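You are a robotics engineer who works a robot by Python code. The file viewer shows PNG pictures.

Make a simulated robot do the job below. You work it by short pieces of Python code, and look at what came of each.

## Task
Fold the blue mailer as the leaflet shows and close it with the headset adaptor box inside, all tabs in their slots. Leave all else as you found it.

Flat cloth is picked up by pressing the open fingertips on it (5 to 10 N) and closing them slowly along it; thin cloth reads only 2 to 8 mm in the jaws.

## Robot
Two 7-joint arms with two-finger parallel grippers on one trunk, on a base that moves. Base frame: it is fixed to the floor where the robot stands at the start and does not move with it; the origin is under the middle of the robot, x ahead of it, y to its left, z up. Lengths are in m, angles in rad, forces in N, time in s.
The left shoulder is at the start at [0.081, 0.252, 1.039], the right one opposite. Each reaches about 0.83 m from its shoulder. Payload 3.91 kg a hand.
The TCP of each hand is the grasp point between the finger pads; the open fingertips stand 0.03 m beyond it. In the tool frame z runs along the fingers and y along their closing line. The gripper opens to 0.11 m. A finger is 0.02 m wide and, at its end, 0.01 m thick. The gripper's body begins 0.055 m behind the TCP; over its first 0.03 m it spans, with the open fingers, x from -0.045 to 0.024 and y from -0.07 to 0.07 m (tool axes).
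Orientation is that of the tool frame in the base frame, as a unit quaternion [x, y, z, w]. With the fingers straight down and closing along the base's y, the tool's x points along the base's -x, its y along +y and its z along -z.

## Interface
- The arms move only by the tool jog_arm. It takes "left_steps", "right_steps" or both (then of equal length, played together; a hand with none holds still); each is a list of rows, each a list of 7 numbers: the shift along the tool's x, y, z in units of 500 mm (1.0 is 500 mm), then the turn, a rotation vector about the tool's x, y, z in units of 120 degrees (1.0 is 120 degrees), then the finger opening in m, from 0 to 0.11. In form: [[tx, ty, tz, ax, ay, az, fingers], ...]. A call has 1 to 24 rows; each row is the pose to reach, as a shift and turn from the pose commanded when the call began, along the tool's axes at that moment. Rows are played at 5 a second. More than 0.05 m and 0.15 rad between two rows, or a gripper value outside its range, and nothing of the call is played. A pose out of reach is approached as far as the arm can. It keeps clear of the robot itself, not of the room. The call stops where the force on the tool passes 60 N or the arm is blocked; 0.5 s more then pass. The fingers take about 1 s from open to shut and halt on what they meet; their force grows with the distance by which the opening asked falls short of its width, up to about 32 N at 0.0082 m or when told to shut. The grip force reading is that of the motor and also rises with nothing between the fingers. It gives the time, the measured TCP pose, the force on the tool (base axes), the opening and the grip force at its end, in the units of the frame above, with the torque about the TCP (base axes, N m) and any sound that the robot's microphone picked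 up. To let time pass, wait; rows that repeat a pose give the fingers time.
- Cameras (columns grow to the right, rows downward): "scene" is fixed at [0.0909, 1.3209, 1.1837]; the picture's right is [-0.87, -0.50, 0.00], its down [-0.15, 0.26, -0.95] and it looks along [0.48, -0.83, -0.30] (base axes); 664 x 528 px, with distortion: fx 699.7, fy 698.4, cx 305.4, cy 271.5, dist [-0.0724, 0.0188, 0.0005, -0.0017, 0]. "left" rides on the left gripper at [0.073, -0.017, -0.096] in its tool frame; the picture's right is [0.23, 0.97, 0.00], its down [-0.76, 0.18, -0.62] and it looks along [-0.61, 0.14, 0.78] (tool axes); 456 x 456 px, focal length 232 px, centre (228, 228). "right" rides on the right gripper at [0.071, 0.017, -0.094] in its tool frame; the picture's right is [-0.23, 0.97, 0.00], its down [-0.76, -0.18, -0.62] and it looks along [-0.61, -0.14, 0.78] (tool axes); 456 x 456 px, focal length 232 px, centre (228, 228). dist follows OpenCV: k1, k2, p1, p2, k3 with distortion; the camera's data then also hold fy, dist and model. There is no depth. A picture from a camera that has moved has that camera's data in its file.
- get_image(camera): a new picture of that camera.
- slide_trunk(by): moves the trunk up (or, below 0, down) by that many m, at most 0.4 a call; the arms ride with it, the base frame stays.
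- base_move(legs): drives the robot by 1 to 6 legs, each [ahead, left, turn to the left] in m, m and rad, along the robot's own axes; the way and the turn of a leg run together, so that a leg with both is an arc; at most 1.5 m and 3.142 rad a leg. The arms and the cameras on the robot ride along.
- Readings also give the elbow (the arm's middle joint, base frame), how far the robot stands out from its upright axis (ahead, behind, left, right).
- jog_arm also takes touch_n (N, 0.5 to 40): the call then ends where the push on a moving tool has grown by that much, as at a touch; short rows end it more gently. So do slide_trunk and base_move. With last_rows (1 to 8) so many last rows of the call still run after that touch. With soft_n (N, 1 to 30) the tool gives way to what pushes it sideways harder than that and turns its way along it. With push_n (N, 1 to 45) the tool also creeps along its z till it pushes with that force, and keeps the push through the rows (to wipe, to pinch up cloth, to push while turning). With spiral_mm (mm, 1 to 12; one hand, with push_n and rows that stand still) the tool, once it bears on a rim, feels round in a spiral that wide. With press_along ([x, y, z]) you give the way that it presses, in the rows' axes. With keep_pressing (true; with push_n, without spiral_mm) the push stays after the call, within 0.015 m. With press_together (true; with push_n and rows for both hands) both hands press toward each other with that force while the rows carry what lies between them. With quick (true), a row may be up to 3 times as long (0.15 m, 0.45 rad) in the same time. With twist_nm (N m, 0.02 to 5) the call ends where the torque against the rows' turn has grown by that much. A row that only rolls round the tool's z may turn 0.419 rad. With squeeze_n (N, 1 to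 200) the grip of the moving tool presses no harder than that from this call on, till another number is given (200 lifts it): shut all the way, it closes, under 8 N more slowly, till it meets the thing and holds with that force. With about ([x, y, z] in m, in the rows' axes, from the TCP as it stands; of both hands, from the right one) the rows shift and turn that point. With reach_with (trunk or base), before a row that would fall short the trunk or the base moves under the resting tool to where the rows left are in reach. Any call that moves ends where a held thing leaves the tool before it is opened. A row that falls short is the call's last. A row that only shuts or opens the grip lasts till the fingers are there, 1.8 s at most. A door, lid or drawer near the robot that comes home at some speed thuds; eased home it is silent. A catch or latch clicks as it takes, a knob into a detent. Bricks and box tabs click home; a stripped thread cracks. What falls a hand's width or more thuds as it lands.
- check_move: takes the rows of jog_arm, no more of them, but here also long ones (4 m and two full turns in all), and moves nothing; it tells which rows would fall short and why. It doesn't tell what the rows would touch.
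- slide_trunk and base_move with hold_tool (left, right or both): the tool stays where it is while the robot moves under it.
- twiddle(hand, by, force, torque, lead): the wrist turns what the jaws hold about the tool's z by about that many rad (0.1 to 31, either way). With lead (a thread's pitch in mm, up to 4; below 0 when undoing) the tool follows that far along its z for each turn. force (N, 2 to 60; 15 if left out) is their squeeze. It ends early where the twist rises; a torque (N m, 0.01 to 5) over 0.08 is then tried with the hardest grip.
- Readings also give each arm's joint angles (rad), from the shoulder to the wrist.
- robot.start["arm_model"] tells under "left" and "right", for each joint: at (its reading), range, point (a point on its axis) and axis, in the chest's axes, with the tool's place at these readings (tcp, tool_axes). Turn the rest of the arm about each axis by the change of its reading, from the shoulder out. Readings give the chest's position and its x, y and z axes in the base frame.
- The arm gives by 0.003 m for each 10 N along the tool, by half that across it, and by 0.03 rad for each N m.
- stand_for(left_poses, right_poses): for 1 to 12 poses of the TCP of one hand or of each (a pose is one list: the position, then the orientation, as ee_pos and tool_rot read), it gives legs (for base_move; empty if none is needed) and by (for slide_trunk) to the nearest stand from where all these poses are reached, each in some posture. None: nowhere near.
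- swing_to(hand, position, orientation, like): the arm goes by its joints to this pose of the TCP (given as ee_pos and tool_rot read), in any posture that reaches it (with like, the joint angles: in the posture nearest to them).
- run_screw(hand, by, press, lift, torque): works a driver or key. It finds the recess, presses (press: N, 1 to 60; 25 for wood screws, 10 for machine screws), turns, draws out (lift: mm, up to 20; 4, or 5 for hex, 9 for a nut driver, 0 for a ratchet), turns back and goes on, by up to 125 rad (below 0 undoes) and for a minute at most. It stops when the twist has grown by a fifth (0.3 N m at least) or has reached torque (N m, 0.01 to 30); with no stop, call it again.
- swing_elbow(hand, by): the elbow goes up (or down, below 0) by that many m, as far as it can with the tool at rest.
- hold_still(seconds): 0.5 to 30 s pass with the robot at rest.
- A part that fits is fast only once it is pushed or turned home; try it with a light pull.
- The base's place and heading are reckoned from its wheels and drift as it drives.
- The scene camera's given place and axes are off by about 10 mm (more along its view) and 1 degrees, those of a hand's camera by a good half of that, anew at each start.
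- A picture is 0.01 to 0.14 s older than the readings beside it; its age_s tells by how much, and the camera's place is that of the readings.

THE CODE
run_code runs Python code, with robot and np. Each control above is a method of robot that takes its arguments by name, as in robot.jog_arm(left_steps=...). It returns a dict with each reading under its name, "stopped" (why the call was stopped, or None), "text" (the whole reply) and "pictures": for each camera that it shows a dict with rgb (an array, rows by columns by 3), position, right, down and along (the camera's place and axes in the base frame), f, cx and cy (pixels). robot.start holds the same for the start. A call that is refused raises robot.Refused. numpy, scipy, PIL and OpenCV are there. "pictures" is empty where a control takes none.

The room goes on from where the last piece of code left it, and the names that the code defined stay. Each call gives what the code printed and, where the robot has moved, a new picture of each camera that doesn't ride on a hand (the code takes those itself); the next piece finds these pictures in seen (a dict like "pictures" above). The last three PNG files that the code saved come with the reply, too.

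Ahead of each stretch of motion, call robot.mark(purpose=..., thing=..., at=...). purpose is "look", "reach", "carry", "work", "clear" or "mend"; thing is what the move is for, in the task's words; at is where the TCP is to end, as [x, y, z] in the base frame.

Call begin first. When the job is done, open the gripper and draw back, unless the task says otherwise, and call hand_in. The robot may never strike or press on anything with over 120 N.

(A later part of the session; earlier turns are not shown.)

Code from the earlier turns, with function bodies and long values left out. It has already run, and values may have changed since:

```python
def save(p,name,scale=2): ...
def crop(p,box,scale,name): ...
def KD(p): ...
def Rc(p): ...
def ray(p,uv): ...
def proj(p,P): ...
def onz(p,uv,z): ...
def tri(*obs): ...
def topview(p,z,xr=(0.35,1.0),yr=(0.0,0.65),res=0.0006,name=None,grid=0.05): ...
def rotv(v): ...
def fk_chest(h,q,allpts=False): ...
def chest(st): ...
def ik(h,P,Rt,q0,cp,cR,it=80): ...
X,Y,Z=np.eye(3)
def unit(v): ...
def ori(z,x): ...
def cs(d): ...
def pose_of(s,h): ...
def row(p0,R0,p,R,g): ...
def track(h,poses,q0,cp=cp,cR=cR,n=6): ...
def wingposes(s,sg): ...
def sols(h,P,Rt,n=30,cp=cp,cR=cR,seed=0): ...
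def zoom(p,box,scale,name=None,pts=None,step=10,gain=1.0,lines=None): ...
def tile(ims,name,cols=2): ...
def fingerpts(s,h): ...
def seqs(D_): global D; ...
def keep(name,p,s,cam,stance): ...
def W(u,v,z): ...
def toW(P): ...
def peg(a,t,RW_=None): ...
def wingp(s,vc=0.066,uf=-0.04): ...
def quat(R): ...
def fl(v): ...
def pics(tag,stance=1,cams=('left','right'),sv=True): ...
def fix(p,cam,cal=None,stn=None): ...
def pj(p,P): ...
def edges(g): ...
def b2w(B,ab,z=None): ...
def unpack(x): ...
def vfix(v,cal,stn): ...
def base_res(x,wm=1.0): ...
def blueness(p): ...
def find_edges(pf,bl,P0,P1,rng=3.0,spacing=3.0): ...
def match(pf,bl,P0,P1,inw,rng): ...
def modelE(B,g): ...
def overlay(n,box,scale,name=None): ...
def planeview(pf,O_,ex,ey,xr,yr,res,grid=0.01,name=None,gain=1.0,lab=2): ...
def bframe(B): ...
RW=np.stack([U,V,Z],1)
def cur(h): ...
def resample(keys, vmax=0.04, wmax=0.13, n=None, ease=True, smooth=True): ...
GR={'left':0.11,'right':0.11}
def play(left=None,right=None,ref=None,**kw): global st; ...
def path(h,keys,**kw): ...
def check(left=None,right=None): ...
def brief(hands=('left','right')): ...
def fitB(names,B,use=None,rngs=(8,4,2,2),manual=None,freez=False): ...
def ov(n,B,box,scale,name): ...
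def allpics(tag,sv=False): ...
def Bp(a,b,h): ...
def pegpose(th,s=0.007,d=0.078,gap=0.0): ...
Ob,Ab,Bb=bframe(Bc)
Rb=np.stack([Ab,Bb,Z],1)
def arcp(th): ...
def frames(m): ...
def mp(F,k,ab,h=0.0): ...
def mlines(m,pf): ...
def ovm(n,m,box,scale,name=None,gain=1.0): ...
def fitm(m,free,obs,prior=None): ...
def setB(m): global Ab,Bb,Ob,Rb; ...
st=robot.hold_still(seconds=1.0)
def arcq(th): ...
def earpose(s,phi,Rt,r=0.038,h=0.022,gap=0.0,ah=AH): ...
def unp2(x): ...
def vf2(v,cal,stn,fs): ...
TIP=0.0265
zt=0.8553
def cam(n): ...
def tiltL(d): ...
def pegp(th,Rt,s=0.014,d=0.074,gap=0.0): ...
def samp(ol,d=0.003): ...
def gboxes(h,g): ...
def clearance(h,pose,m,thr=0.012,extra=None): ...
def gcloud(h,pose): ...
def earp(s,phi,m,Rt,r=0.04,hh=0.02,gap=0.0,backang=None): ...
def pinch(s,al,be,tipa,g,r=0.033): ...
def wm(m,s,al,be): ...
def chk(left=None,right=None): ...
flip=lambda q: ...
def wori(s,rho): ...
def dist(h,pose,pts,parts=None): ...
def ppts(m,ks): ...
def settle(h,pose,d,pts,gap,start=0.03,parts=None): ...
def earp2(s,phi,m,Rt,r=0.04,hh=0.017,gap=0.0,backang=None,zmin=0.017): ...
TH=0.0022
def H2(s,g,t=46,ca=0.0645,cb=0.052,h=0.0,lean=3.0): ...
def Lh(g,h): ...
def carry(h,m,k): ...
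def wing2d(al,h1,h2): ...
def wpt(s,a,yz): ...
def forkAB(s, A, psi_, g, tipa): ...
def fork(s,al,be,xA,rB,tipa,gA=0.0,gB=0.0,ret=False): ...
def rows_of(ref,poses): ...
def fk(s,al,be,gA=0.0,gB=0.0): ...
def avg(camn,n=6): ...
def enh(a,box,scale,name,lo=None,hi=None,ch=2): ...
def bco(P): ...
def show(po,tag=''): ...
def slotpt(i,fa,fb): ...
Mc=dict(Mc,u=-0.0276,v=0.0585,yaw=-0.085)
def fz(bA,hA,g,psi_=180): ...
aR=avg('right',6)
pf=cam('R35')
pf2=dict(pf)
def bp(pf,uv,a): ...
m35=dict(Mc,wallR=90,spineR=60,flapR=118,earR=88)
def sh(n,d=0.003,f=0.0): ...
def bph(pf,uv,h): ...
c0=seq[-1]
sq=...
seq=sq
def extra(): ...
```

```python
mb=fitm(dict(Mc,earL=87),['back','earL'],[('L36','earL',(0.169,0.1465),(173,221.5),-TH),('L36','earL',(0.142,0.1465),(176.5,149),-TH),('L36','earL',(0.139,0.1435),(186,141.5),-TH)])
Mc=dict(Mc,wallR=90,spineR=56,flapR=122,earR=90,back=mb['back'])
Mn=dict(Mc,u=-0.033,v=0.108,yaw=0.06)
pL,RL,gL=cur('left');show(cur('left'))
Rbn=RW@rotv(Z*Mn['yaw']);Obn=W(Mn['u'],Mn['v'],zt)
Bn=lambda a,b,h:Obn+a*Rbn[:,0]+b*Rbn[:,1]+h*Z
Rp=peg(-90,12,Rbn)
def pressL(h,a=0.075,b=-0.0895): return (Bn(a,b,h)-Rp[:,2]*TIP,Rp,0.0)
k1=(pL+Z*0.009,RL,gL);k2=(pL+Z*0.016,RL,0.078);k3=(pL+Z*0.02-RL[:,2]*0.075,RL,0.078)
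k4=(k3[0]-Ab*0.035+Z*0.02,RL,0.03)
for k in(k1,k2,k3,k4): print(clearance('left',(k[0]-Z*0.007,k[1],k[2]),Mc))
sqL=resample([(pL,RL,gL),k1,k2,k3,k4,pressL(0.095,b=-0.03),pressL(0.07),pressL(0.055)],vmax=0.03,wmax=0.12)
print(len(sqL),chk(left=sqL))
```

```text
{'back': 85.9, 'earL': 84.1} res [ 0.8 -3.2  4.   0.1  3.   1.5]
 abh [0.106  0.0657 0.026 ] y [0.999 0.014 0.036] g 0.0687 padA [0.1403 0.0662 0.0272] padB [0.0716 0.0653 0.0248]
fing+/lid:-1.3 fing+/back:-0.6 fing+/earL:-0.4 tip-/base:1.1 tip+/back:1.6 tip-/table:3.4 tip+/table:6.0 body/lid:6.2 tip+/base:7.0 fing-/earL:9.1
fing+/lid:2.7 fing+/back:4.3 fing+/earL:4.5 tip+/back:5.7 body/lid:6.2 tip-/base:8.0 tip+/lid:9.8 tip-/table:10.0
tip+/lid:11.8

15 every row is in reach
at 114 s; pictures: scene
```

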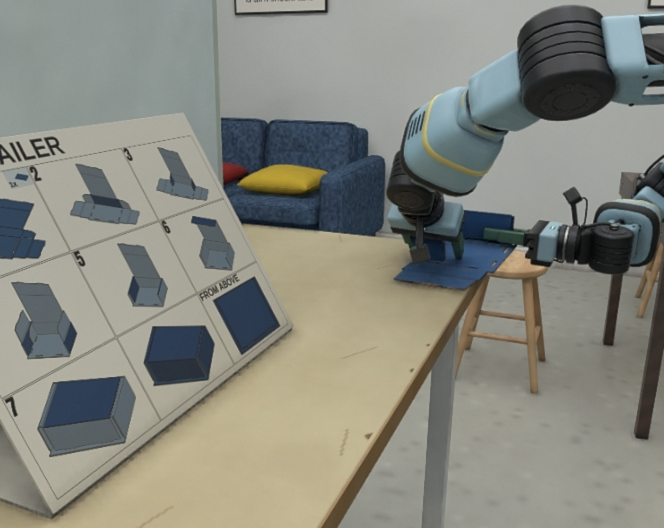

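```python
c0=seq[-1];pR,RR,gR=cur('right')
cR1=(c0[0]+Z*0.0068,c0[1],0.0052)   # unload
k4=(k3[0]-Ab*0.06+Z*0.025,RL,0.02)
s1=[k1,k2]+resample([k2,k3,k4],vmax=0.03,wmax=0.12)
s2=resample([k4,pressL(0.105,a=0.05,b=0.0),pressL(0.092,a=0.07,b=-0.08)],n=9)
Rk,tk=frames(Mc)['base'];pl,Rl=Rk.T@(cR1[0]-tk),Rk.T@cR1[1]
def Rhold(m,g=0.0052):
    Rk,tk=frames(m)['base'];return (Rk@pl+tk,Rk@Rl,g)
tt=[0.5-0.5*np.cos(np.pi*t) for t in np.linspace(0,1,10)[1:]]
ms=[dict(Mc,**{k:Mc[k]+(Mn[k]-Mc[k])*t for k in('u','v','yaw')}) for t in tt]
sR=[(c0[0]+Z*0.004,c0[1],0.0052)]+[cR1]*(len(s1)-1)+[Rhold(m) for m in ms]
sL=s1+s2
for a,m in zip(s2,ms): print(clearance('left',(a[0]-Z*0.007,a[1],a[2]),m,0.02))
print(len(sL),chk(left=sL,right=sR))
```

```text
body/lid:19.3
17 every row is in reach
at 114 s; pictures: scene
```

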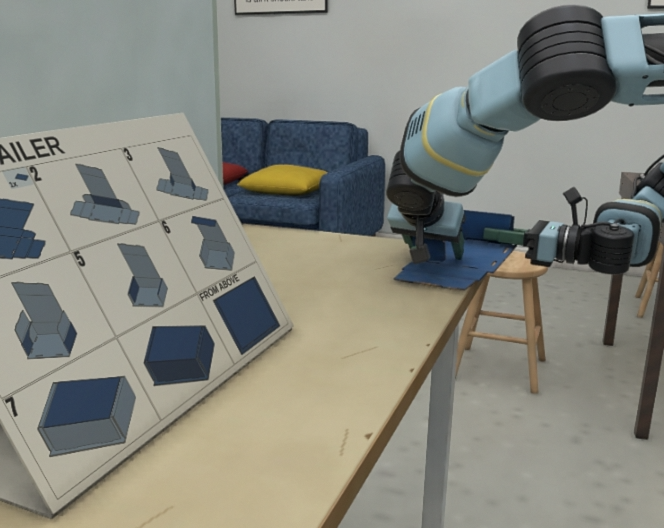

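```python
robot.mark(purpose='carry',thing='blue mailer, slid left so its right wall stands over the table',at=[float(x) for x in sR[-1][0]])
play(left=sL,right=sR,ref={'right':c0});seq=sR
Mc=Mn;setB(Mc)
brief();extra();allpics('37');show(cur('right'),'meas');show(sR[-1],'cmd');show(cur('left'),'L')
ovm('L37',Mc,(0,0,456,300),2.4,'a.png',gain=1.5)
ovm('R37',Mc,(60,60,400,330),3,'b.png',gain=1.5)
ovm('S37',Mc,(370,150,540,310),6,'c.png',gain=1.6)
```

```text
t 117.6 stopped None {}
  left W [0.0365 0.0375 0.9631] z [ 0.0262 -0.1938 -0.9807] F(W) [ 0.5612 -0.3674  0.    ] T [0.02, 0.0, 0.03] open 0.0003 grip 25.7 q [ 2.37 -0.02 -2.36  1.41 -0.77  0.78  2.58]
  right W [0.0005 0.0179 0.8693] z [0.9982 0.0583 0.0104] F(W) [ 0.2816 -1.0396  3.8   ] T [0.04, -0.04, -0.09] open 0.0089 grip 13.9 q [ 0.92  0.39 -1.45  1.78 -1.01 -1.3  -1.48]
[]
meas abh [ 0.028 -0.092  0.014] y [-0.002 -1.     0.011] g 0.0089 padA [ 0.028  -0.0964  0.014 ] padB [ 0.028  -0.0875  0.014 ]
cmd abh [ 0.0285 -0.0926  0.0128] y [ 0.    -1.     0.017] g 0.0052 padA [ 0.0285 -0.0952  0.0128] padB [ 0.0285 -0.09    0.0127]
L abh [ 0.0651 -0.0745  0.1078] y [ 1.    -0.006  0.016] g 0.0003 padA [ 0.0653 -0.0745  0.1078] padB [ 0.065  -0.0745  0.1078]
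at 118 s; pictures: scene, a.png, b.png, c.png
```

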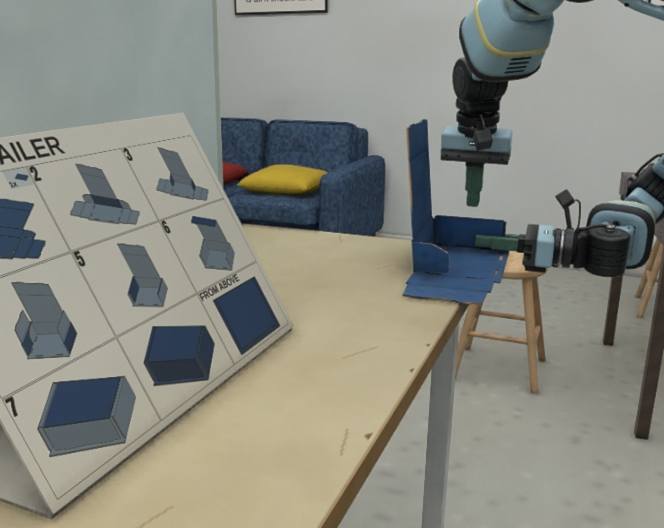

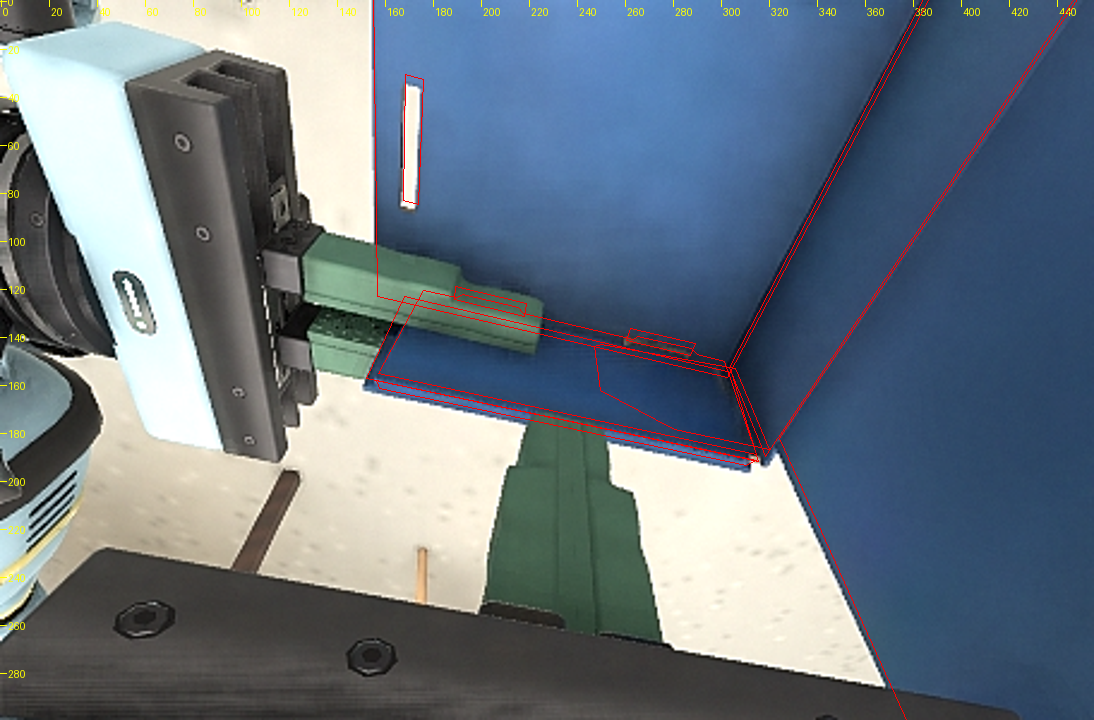

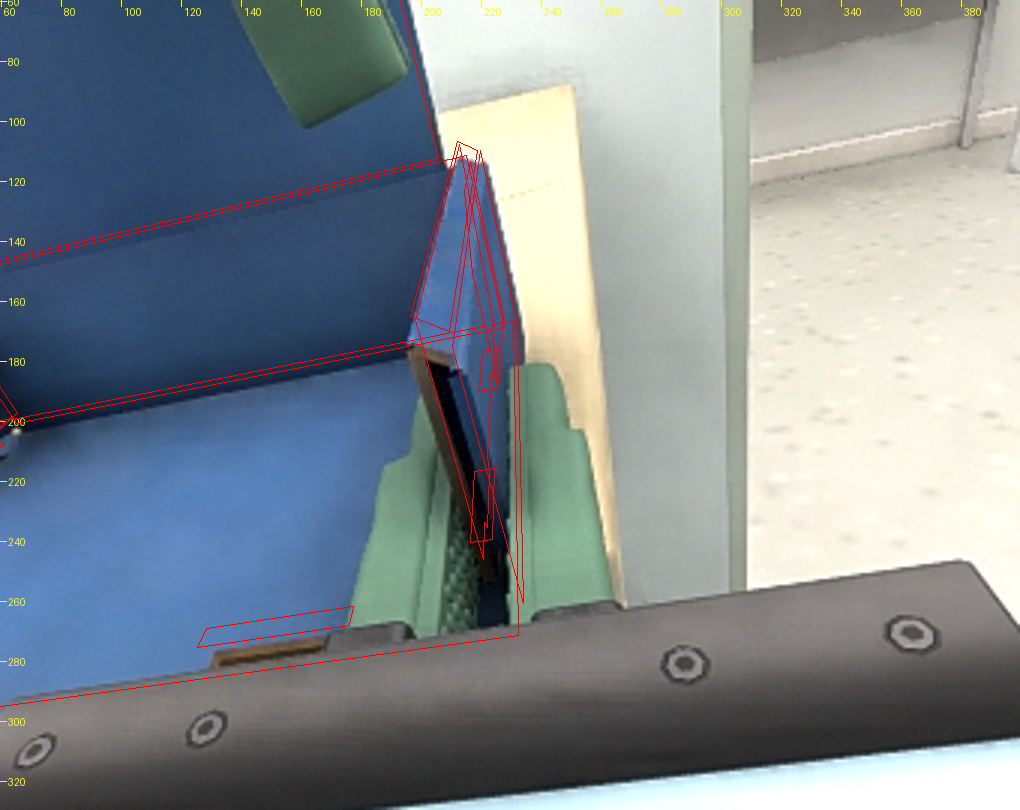

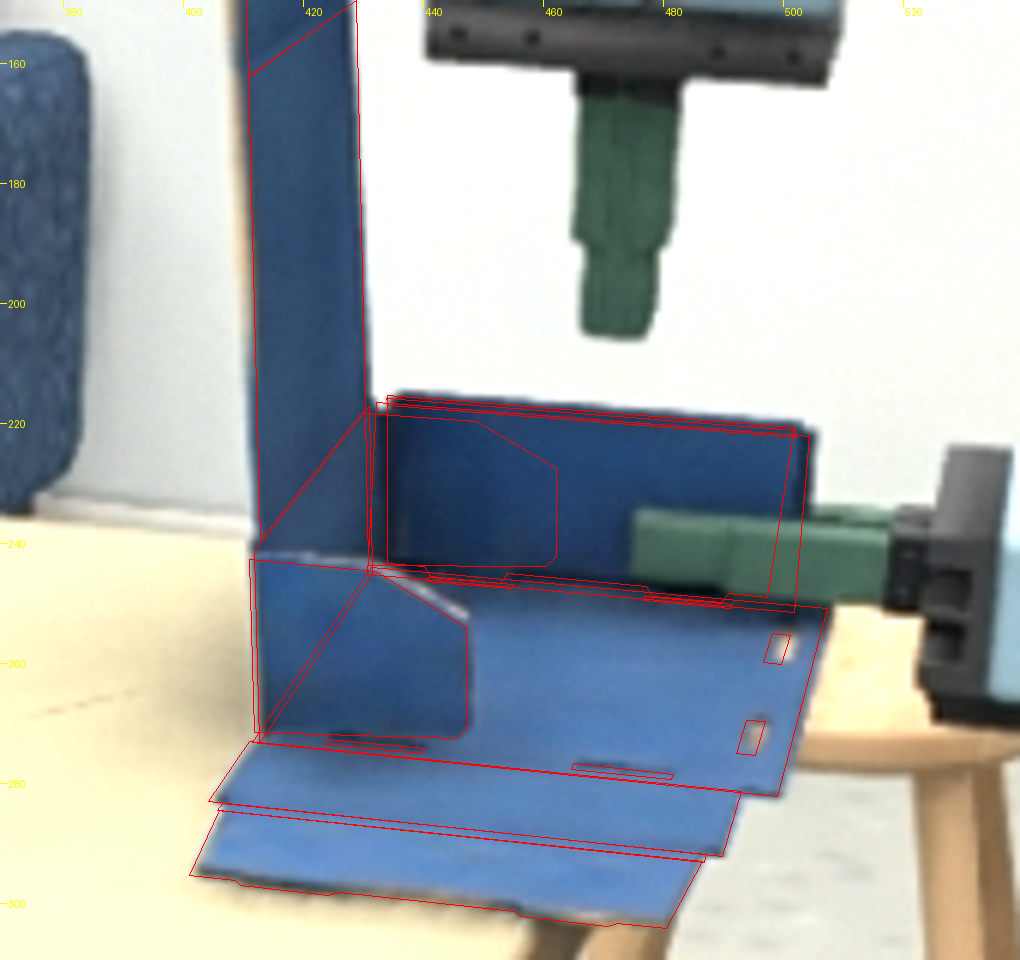

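```python
aL=avg('left',6)
zoom(aL,(245,120,335,205),11,'a.png',gain=2.2)
```

```text
at 118 s; pictures: a.png
```

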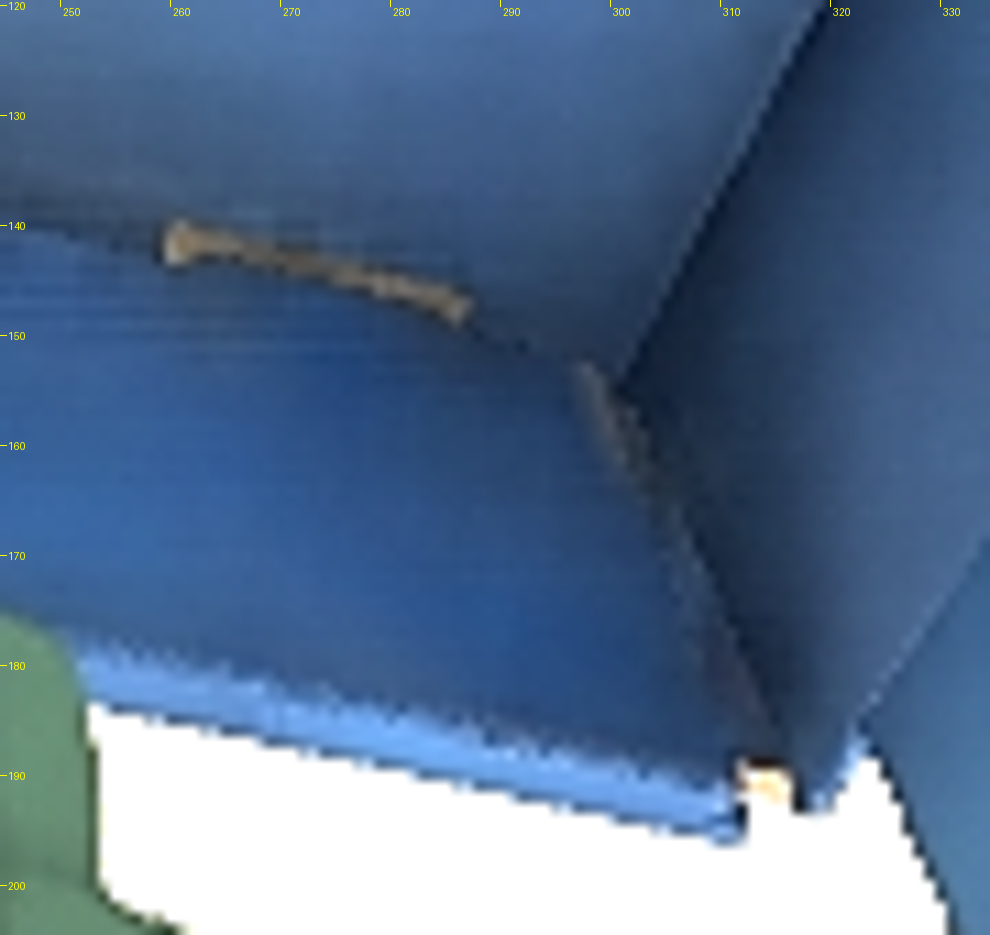

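```python
c0=seq[-1]
hs=[0.074,0.066,0.061,0.058,0.056,0.054,0.052,0.050,0.048,0.046,0.044]
sL=[pressL(h,a=0.074,b=b) for h,b in zip(hs,[-0.085,-0.089]+[-0.090]*9)]
cR2=(c0[0]+Bb*0.0002,c0[1],0.0088)
sR=[c0]*2+[cR2]*(len(sL)-2)
robot.mark(purpose='work',thing='right roll-over spine, pressed so the tabs enter their slots',at=[float(x) for x in pressL(0.0528)[0]])
play(left=sL,right=sR,ref={'right':c0},touch_n=22);seq=sR
brief();extra();allpics('38');show(cur('right'),'meas');pL,RL,_=cur('left');print(bco(pL+RL[:,2]*TIP))
zoom(L38,(140,100,370,240),4.5,'a.png',gain=1.8)
zoom(R38,(160,80,290,280),5,'b.png',gain=1.8)
zoom(S38,(410,190,530,290),8,'c.png',gain=1.8)
```

```text
STOPPED stopped in row 10 (left hand): the force on the tool changed by as much as was asked; the commanded pose now lies on the row's line, as far along as the tool got
t 120.6 stopped stopped in row 10 (left hand): the force on the tool changed by as much as was asked; the commanded pose now lies on the row's line, as far along as the tool got {}
  left W [0.0495 0.0272 0.938 ] z [ 0.0167 -0.2141 -0.9767] F(W) [0.3028 0.8708 3.2   ] T [0.02, -0.01, 0.03] open 0.0003 grip 25.1 q [ 2.28 -0.05 -2.36  1.31 -0.77  0.78  2.55]
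  right W [0.0004 0.0179 0.8675] z [0.998  0.0637 0.    ] F(W) [-2.0512  0.541   1.3   ] T [0.09, 0.02, 0.02] open 0.0091 grip 4.0 q [ 0.92  0.39 -1.45  1.78 -1.   -1.29 -1.49]
["stopped in row 10 (left hand): the force on the tool changed by as much as was asked; the commanded pose now lies on the row's line, as far along as the tool got"]
meas abh [ 0.0279 -0.092   0.0122] y [ 0.004 -1.     0.016] g 0.0091 padA [ 0.0279 -0.0965  0.0123] padB [ 0.0279 -0.0874  0.0121]
[ 0.0776 -0.0913  0.0568]
at 121 s; pictures: scene, a.png, b.png, c.png
```

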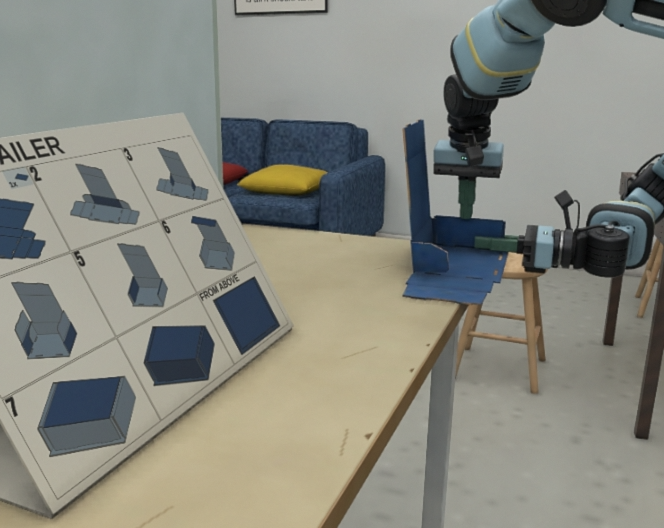

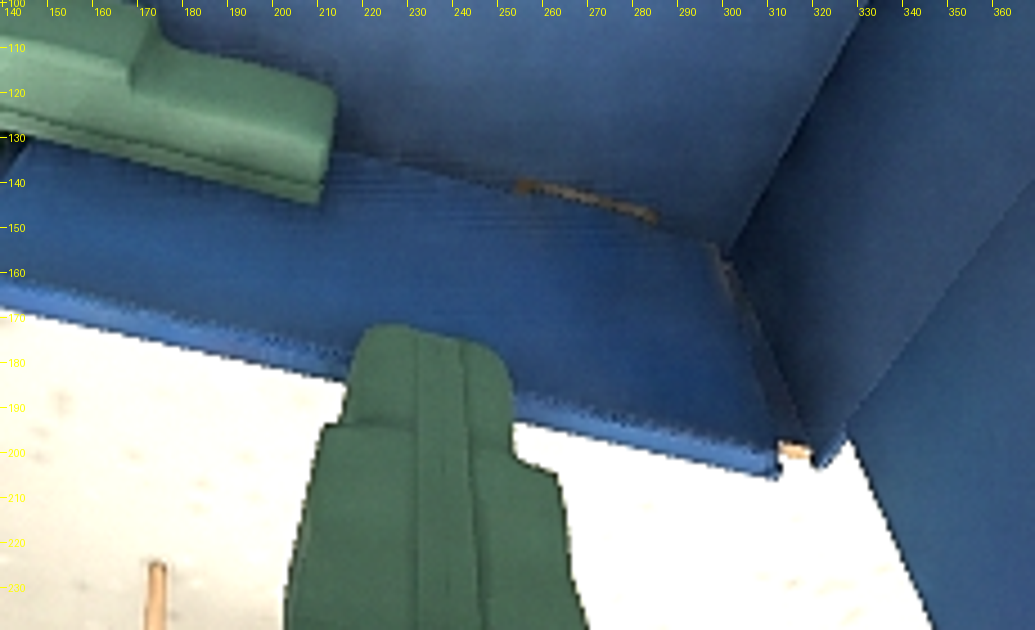

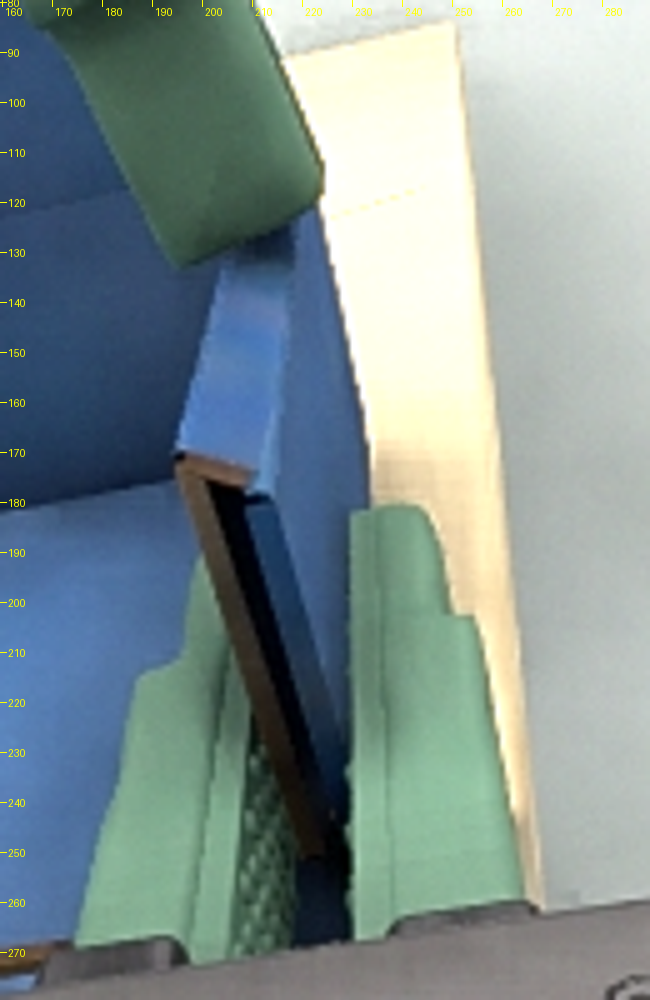

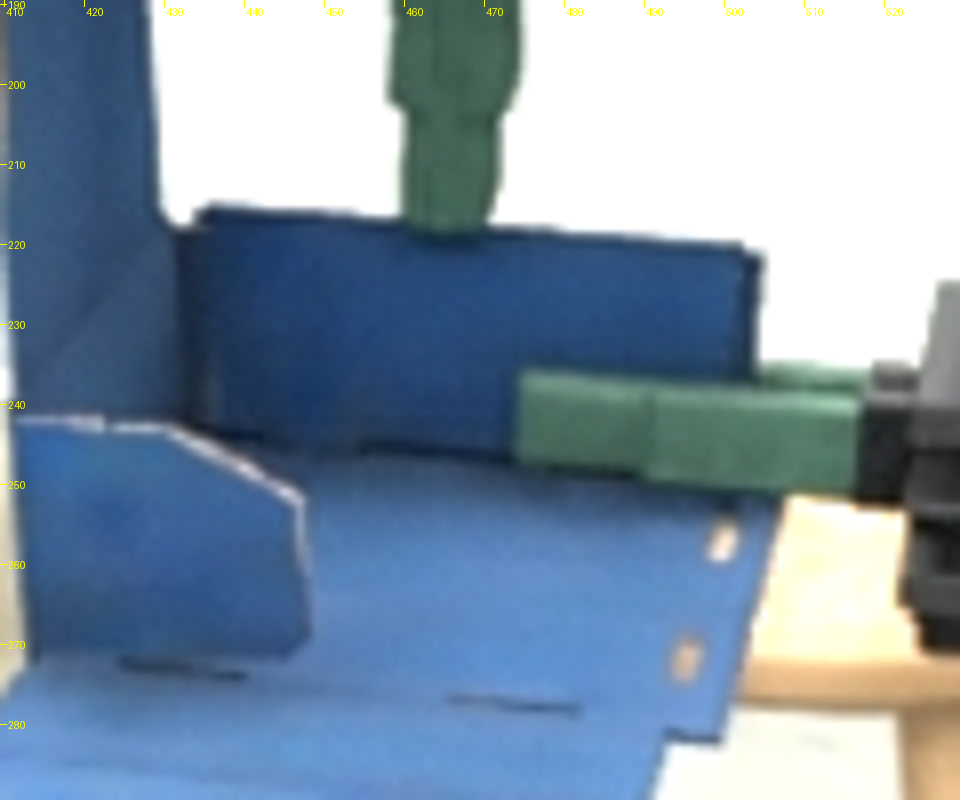

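```python
zoom(L37,(140,20,200,100),9,'a.png',gain=1.3)
ovm('L38',dict(Mc,back=81),(60,0,456,300),2.6,'b.png',gain=1.5)
ovm('S38',dict(Mc,back=81),(390,110,520,310),5,'c.png',gain=1.6)
```

```text
at 121 s; pictures: a.png, b.png, c.png
```

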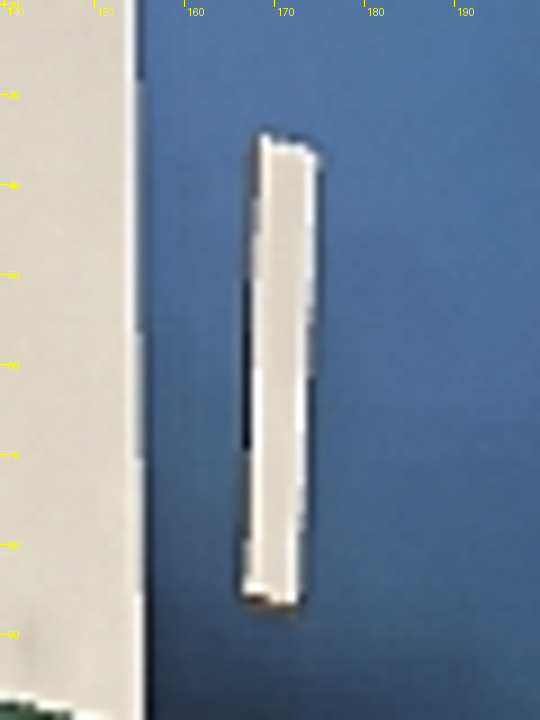

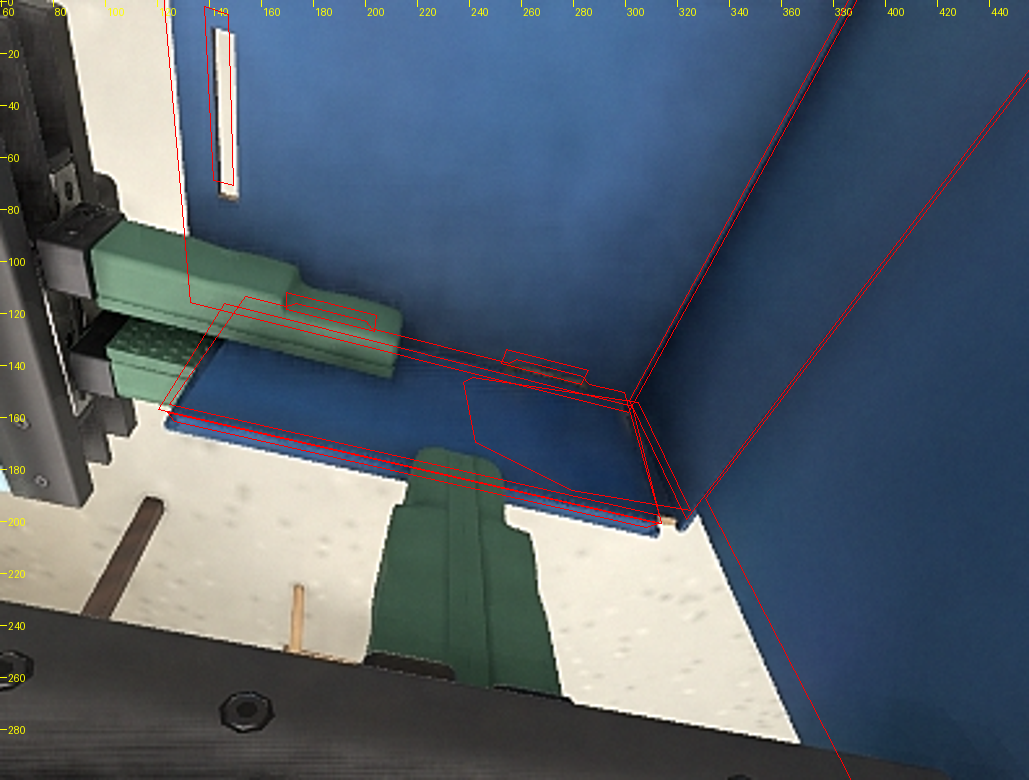

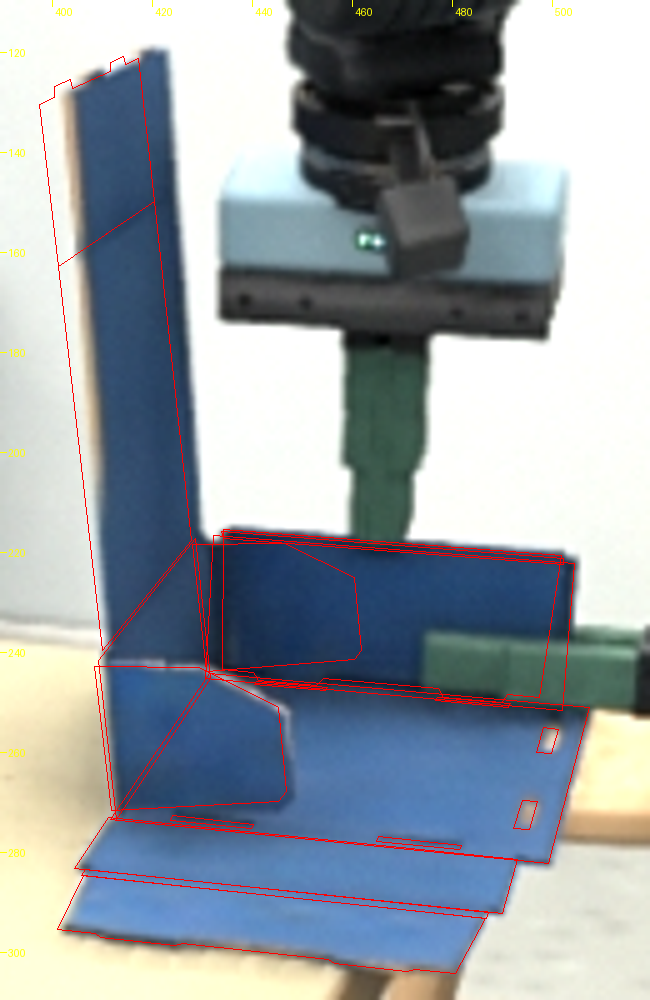

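```python
import types
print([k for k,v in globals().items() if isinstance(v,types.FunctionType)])
Mc=dict(Mc,back=83.6,earL=86)
def H2n(g,h,lean=1.0): return H2(1,g,h=h,cb=0.055,ca=0.066,lean=lean)
def back_off(po,d,da=0.0,g=None): return (po[0]-po[1][:,2]*d+Ab*da,po[1],po[2] if g is None else g)
pL,RL,_=cur('left')
hk=H2n(0.086,0.008)
R30=peg(-90,30,Rb)
keys=[(pL+Z*0.02,RL,0.0),(Bp(0.055,0.04,0.095)-R30[:,2]*TIP,R30,0.03),back_off(hk,0.095,-0.028,0.07),back_off(hk,0.075,-0.004),back_off(hk,0.045),hk,H2n(0.0665,0.003)]
sL=resample([(pL,RL,0.0)]+keys,vmax=0.035,wmax=0.12)
for p_ in sL: print(np.round(bco(p_[0]),3),round(p_[2],3),clearance('left',p_,Mc,0.01))
print(chk(left=sL))
```

```text
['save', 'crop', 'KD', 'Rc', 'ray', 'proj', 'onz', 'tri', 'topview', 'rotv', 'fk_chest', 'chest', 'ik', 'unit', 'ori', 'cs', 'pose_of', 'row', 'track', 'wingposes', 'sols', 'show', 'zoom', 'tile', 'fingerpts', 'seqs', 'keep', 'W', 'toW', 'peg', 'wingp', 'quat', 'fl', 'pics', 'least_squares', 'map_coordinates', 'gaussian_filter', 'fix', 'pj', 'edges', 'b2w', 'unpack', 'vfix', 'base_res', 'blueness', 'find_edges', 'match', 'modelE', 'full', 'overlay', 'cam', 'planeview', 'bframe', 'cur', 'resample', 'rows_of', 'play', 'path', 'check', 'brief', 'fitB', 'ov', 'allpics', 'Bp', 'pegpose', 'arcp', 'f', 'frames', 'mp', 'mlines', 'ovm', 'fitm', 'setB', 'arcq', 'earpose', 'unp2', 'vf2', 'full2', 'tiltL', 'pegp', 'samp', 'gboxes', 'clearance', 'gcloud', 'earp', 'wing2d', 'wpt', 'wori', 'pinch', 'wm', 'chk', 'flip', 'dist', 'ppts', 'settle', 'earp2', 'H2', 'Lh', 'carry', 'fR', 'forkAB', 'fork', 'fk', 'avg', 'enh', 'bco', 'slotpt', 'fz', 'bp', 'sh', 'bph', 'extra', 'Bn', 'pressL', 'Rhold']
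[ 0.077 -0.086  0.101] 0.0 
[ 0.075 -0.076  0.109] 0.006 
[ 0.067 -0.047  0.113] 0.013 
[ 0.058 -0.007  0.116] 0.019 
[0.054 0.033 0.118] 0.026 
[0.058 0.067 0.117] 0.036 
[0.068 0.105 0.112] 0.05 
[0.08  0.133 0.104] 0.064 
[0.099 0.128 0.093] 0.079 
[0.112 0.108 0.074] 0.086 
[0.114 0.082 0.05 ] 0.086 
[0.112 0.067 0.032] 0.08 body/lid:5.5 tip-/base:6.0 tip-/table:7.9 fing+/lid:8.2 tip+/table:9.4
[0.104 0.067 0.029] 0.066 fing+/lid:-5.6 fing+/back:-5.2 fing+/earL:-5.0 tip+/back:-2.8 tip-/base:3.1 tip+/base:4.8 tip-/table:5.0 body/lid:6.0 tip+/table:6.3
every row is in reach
at 121 s; pictures: scene
```

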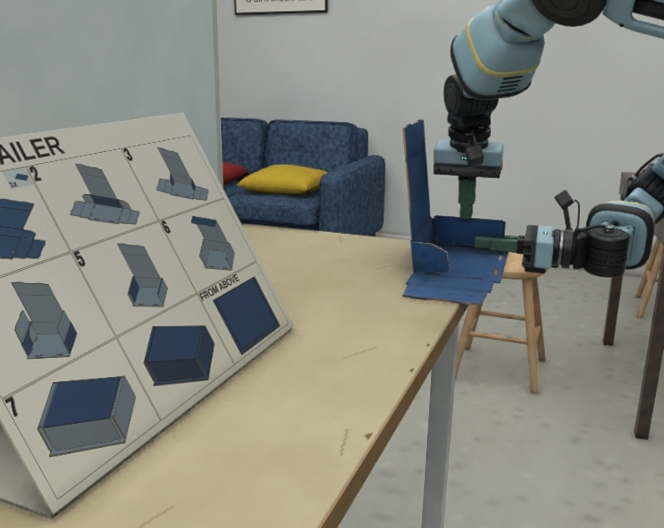

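```python
keys=[(pL+Z*0.02,RL,0.0),(Bp(0.05,0.04,0.095)-R30[:,2]*TIP,R30,0.06),back_off(hk,0.095,-0.028,0.086),back_off(hk,0.075,-0.004),back_off(hk,0.045),hk]
sL=resample([(pL,RL,0.0)]+keys,vmax=0.035,wmax=0.12)+[H2n(0.079,0.006),H2n(0.072,0.004),H2n(0.0665,0.002)]
print([clearance('left',p_,Mc,0.006) for p_ in sL])
robot.mark(purpose='mend',thing='back wall of the blue mailer, held upright so the ear lies low',at=[float(x) for x in sL[-1][0]])
play(left=sL)
brief();allpics('39');show(cur('left'),'L');show(sL[-1],'cmd')
ovm('L39',dict(Mc,back=89),(0,40,456,300),2.4,'b.png',gain=1.8)
ovm('S39',dict(Mc,back=89),(380,110,520,310),5,'c.png',gain=1.6)
ovm('R39',dict(Mc,back=89),(40,0,300,290),3.5,'a.png',gain=1.6)
```

```text
['', '', '', '', '', '', '', '', '', '', '', '', 'fing+/lid:5.6', 'fing+/lid:-1.0 fing+/back:0.3 fing+/earL:0.5 tip+/back:2.1 tip-/base:4.0 tip-/table:6.0', 'fing+/lid:-5.5 fing+/back:-5.2 fing+/earL:-5.0 tip+/back:-2.8 tip-/base:2.1 tip+/base:3.9 tip-/table:4.0 tip+/table:5.3']
t 124.0 stopped None {}
  left W [0.066  0.1825 0.884 ] z [ 0.0523 -0.7143 -0.6979] F(W) [2.9133 1.6741 0.5   ] T [-0.04, 0.02, 0.01] open 0.0667 grip 1.1 q [ 1.9   0.65 -2.04  1.46 -0.64  0.61  1.8 ]
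  right W [-0.0001  0.0174  0.8673] z [ 0.9978  0.0666 -0.    ] F(W) [-1.7927 -0.6972  0.7   ] T [0.01, 0.04, 0.22] open 0.0096 grip 5.0 q [ 0.92  0.4  -1.45  1.79 -1.   -1.29 -1.5 ]
L abh [0.1033 0.0684 0.0287] y [1.    0.    0.013] g 0.0667 padA [0.1366 0.0684 0.0291] padB [0.0699 0.0684 0.0283]
cmd abh [0.1038 0.0671 0.0283] y [1.    0.    0.017] g 0.0665 padA [0.137  0.0671 0.0288] padB [0.0706 0.0671 0.0277]
at 124 s; pictures: scene, b.png, c.png, a.png
```

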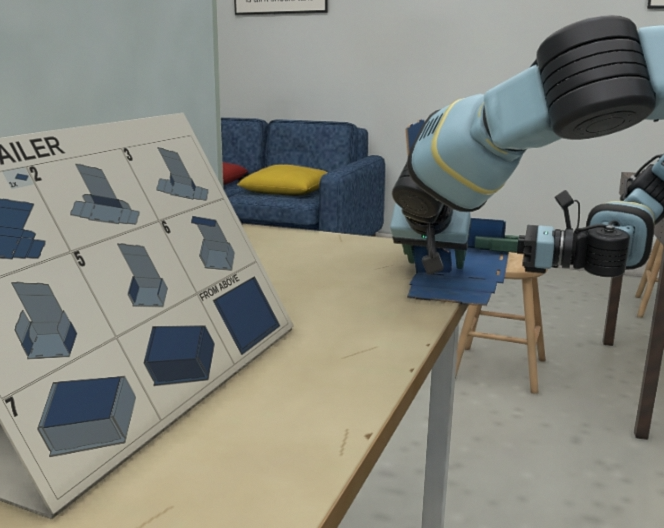

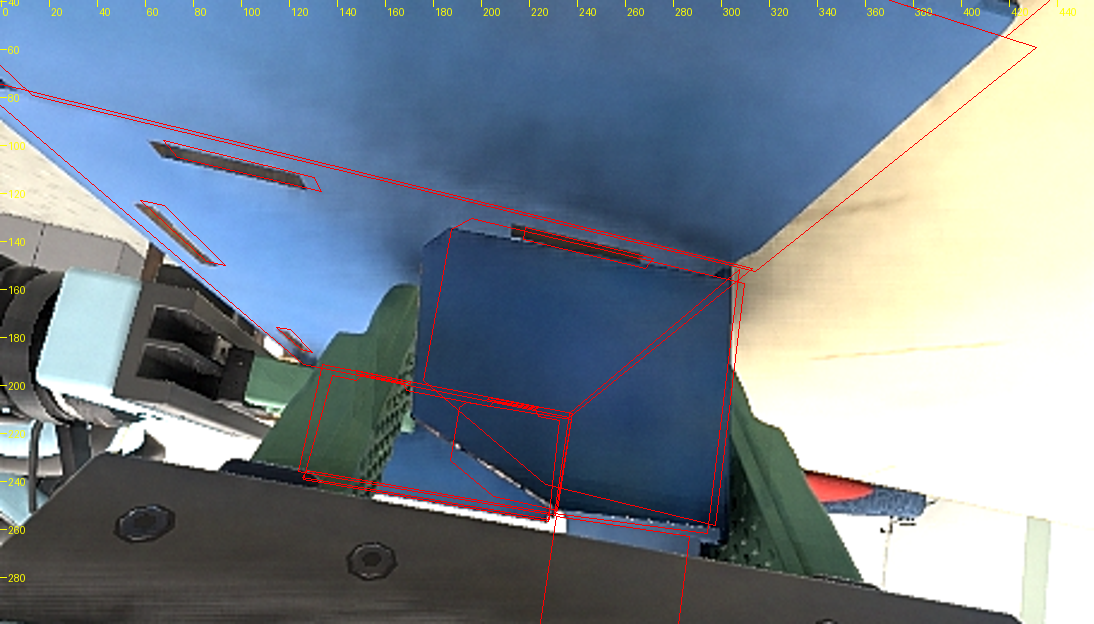

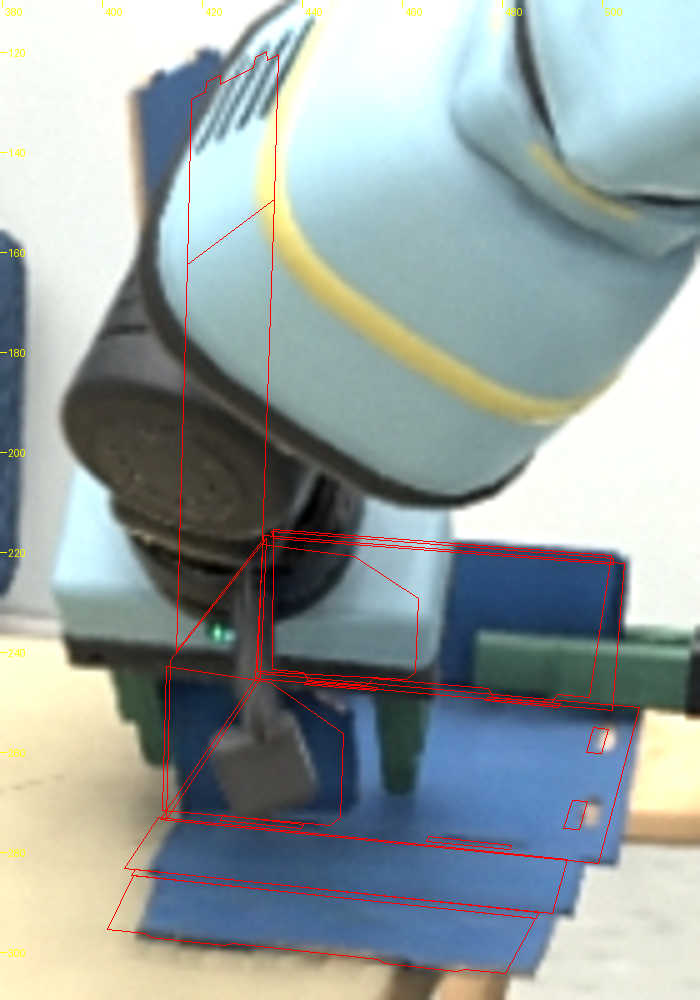

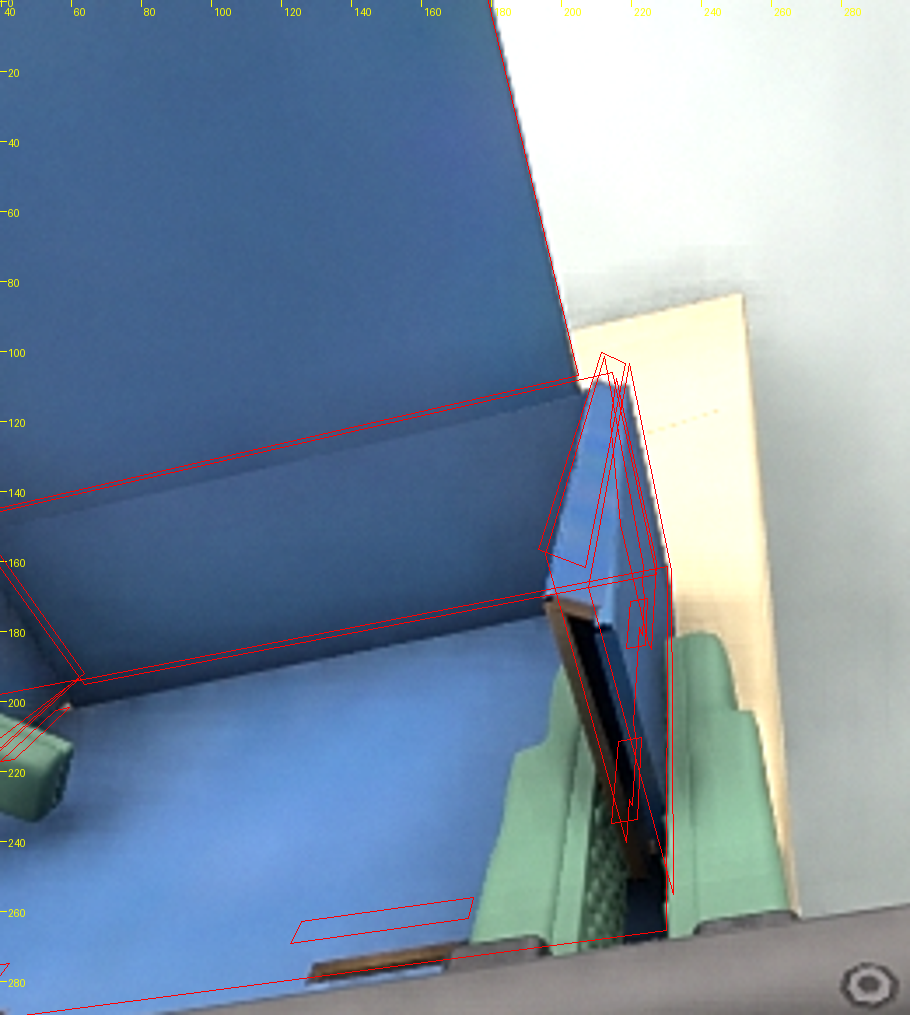

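```python
def pressdown(h,n=20,rows=None,g=None,nrow=3):
    global st
    p,R,_=cur(h);g=GR[h] if g is None else g
    rows=rows if rows is not None else [[0,0,0,0,0,0,g]]*nrow
    st=robot.jog_arm(**{h+'_steps':rows},push_n=n,keep_pressing=True,press_along=[float(x) for x in R.T@(-Z)]);GR[h]=rows[-1][6]
    if st['stopped']: print('STOPPED',st['stopped'])
robot.mark(purpose='work',thing='base of the blue mailer, held down',at=[float(x) for x in cur('left')[0]-Z*0.002])
pressdown('left',20)
brief();allpics('40')
zoom(L40,(40,85,140,165),10,'a.png',gain=1.8)
zoom(L40,(195,120,315,175),9,'b.png',gain=2.2)
```

```text
t 124.9 stopped None {'left_mean force': [1.25, 1.1, 10.58], 'right_mean force': [-0.69, -0.51, -0.12]}
  left W [0.0673 0.1821 0.8801] z [ 0.0428 -0.7229 -0.6896] F(W) [ 0.4966 -0.0579 18.    ] T [-0.4, 0.58, 0.02] open 0.0663 grip 0.2 q [ 1.88  0.64 -2.02  1.43 -0.62  0.62  1.78]
  right W [-0.0001  0.0174  0.8674] z [ 0.9978  0.0666 -0.    ] F(W) [ 0.4205  0.1524 -0.4   ] T [0.02, -0.02, 0.23] open 0.0095 grip 4.9 q [ 0.92  0.4  -1.45  1.78 -0.99 -1.29 -1.49]
at 125 s; pictures: scene, a.png, b.png
```

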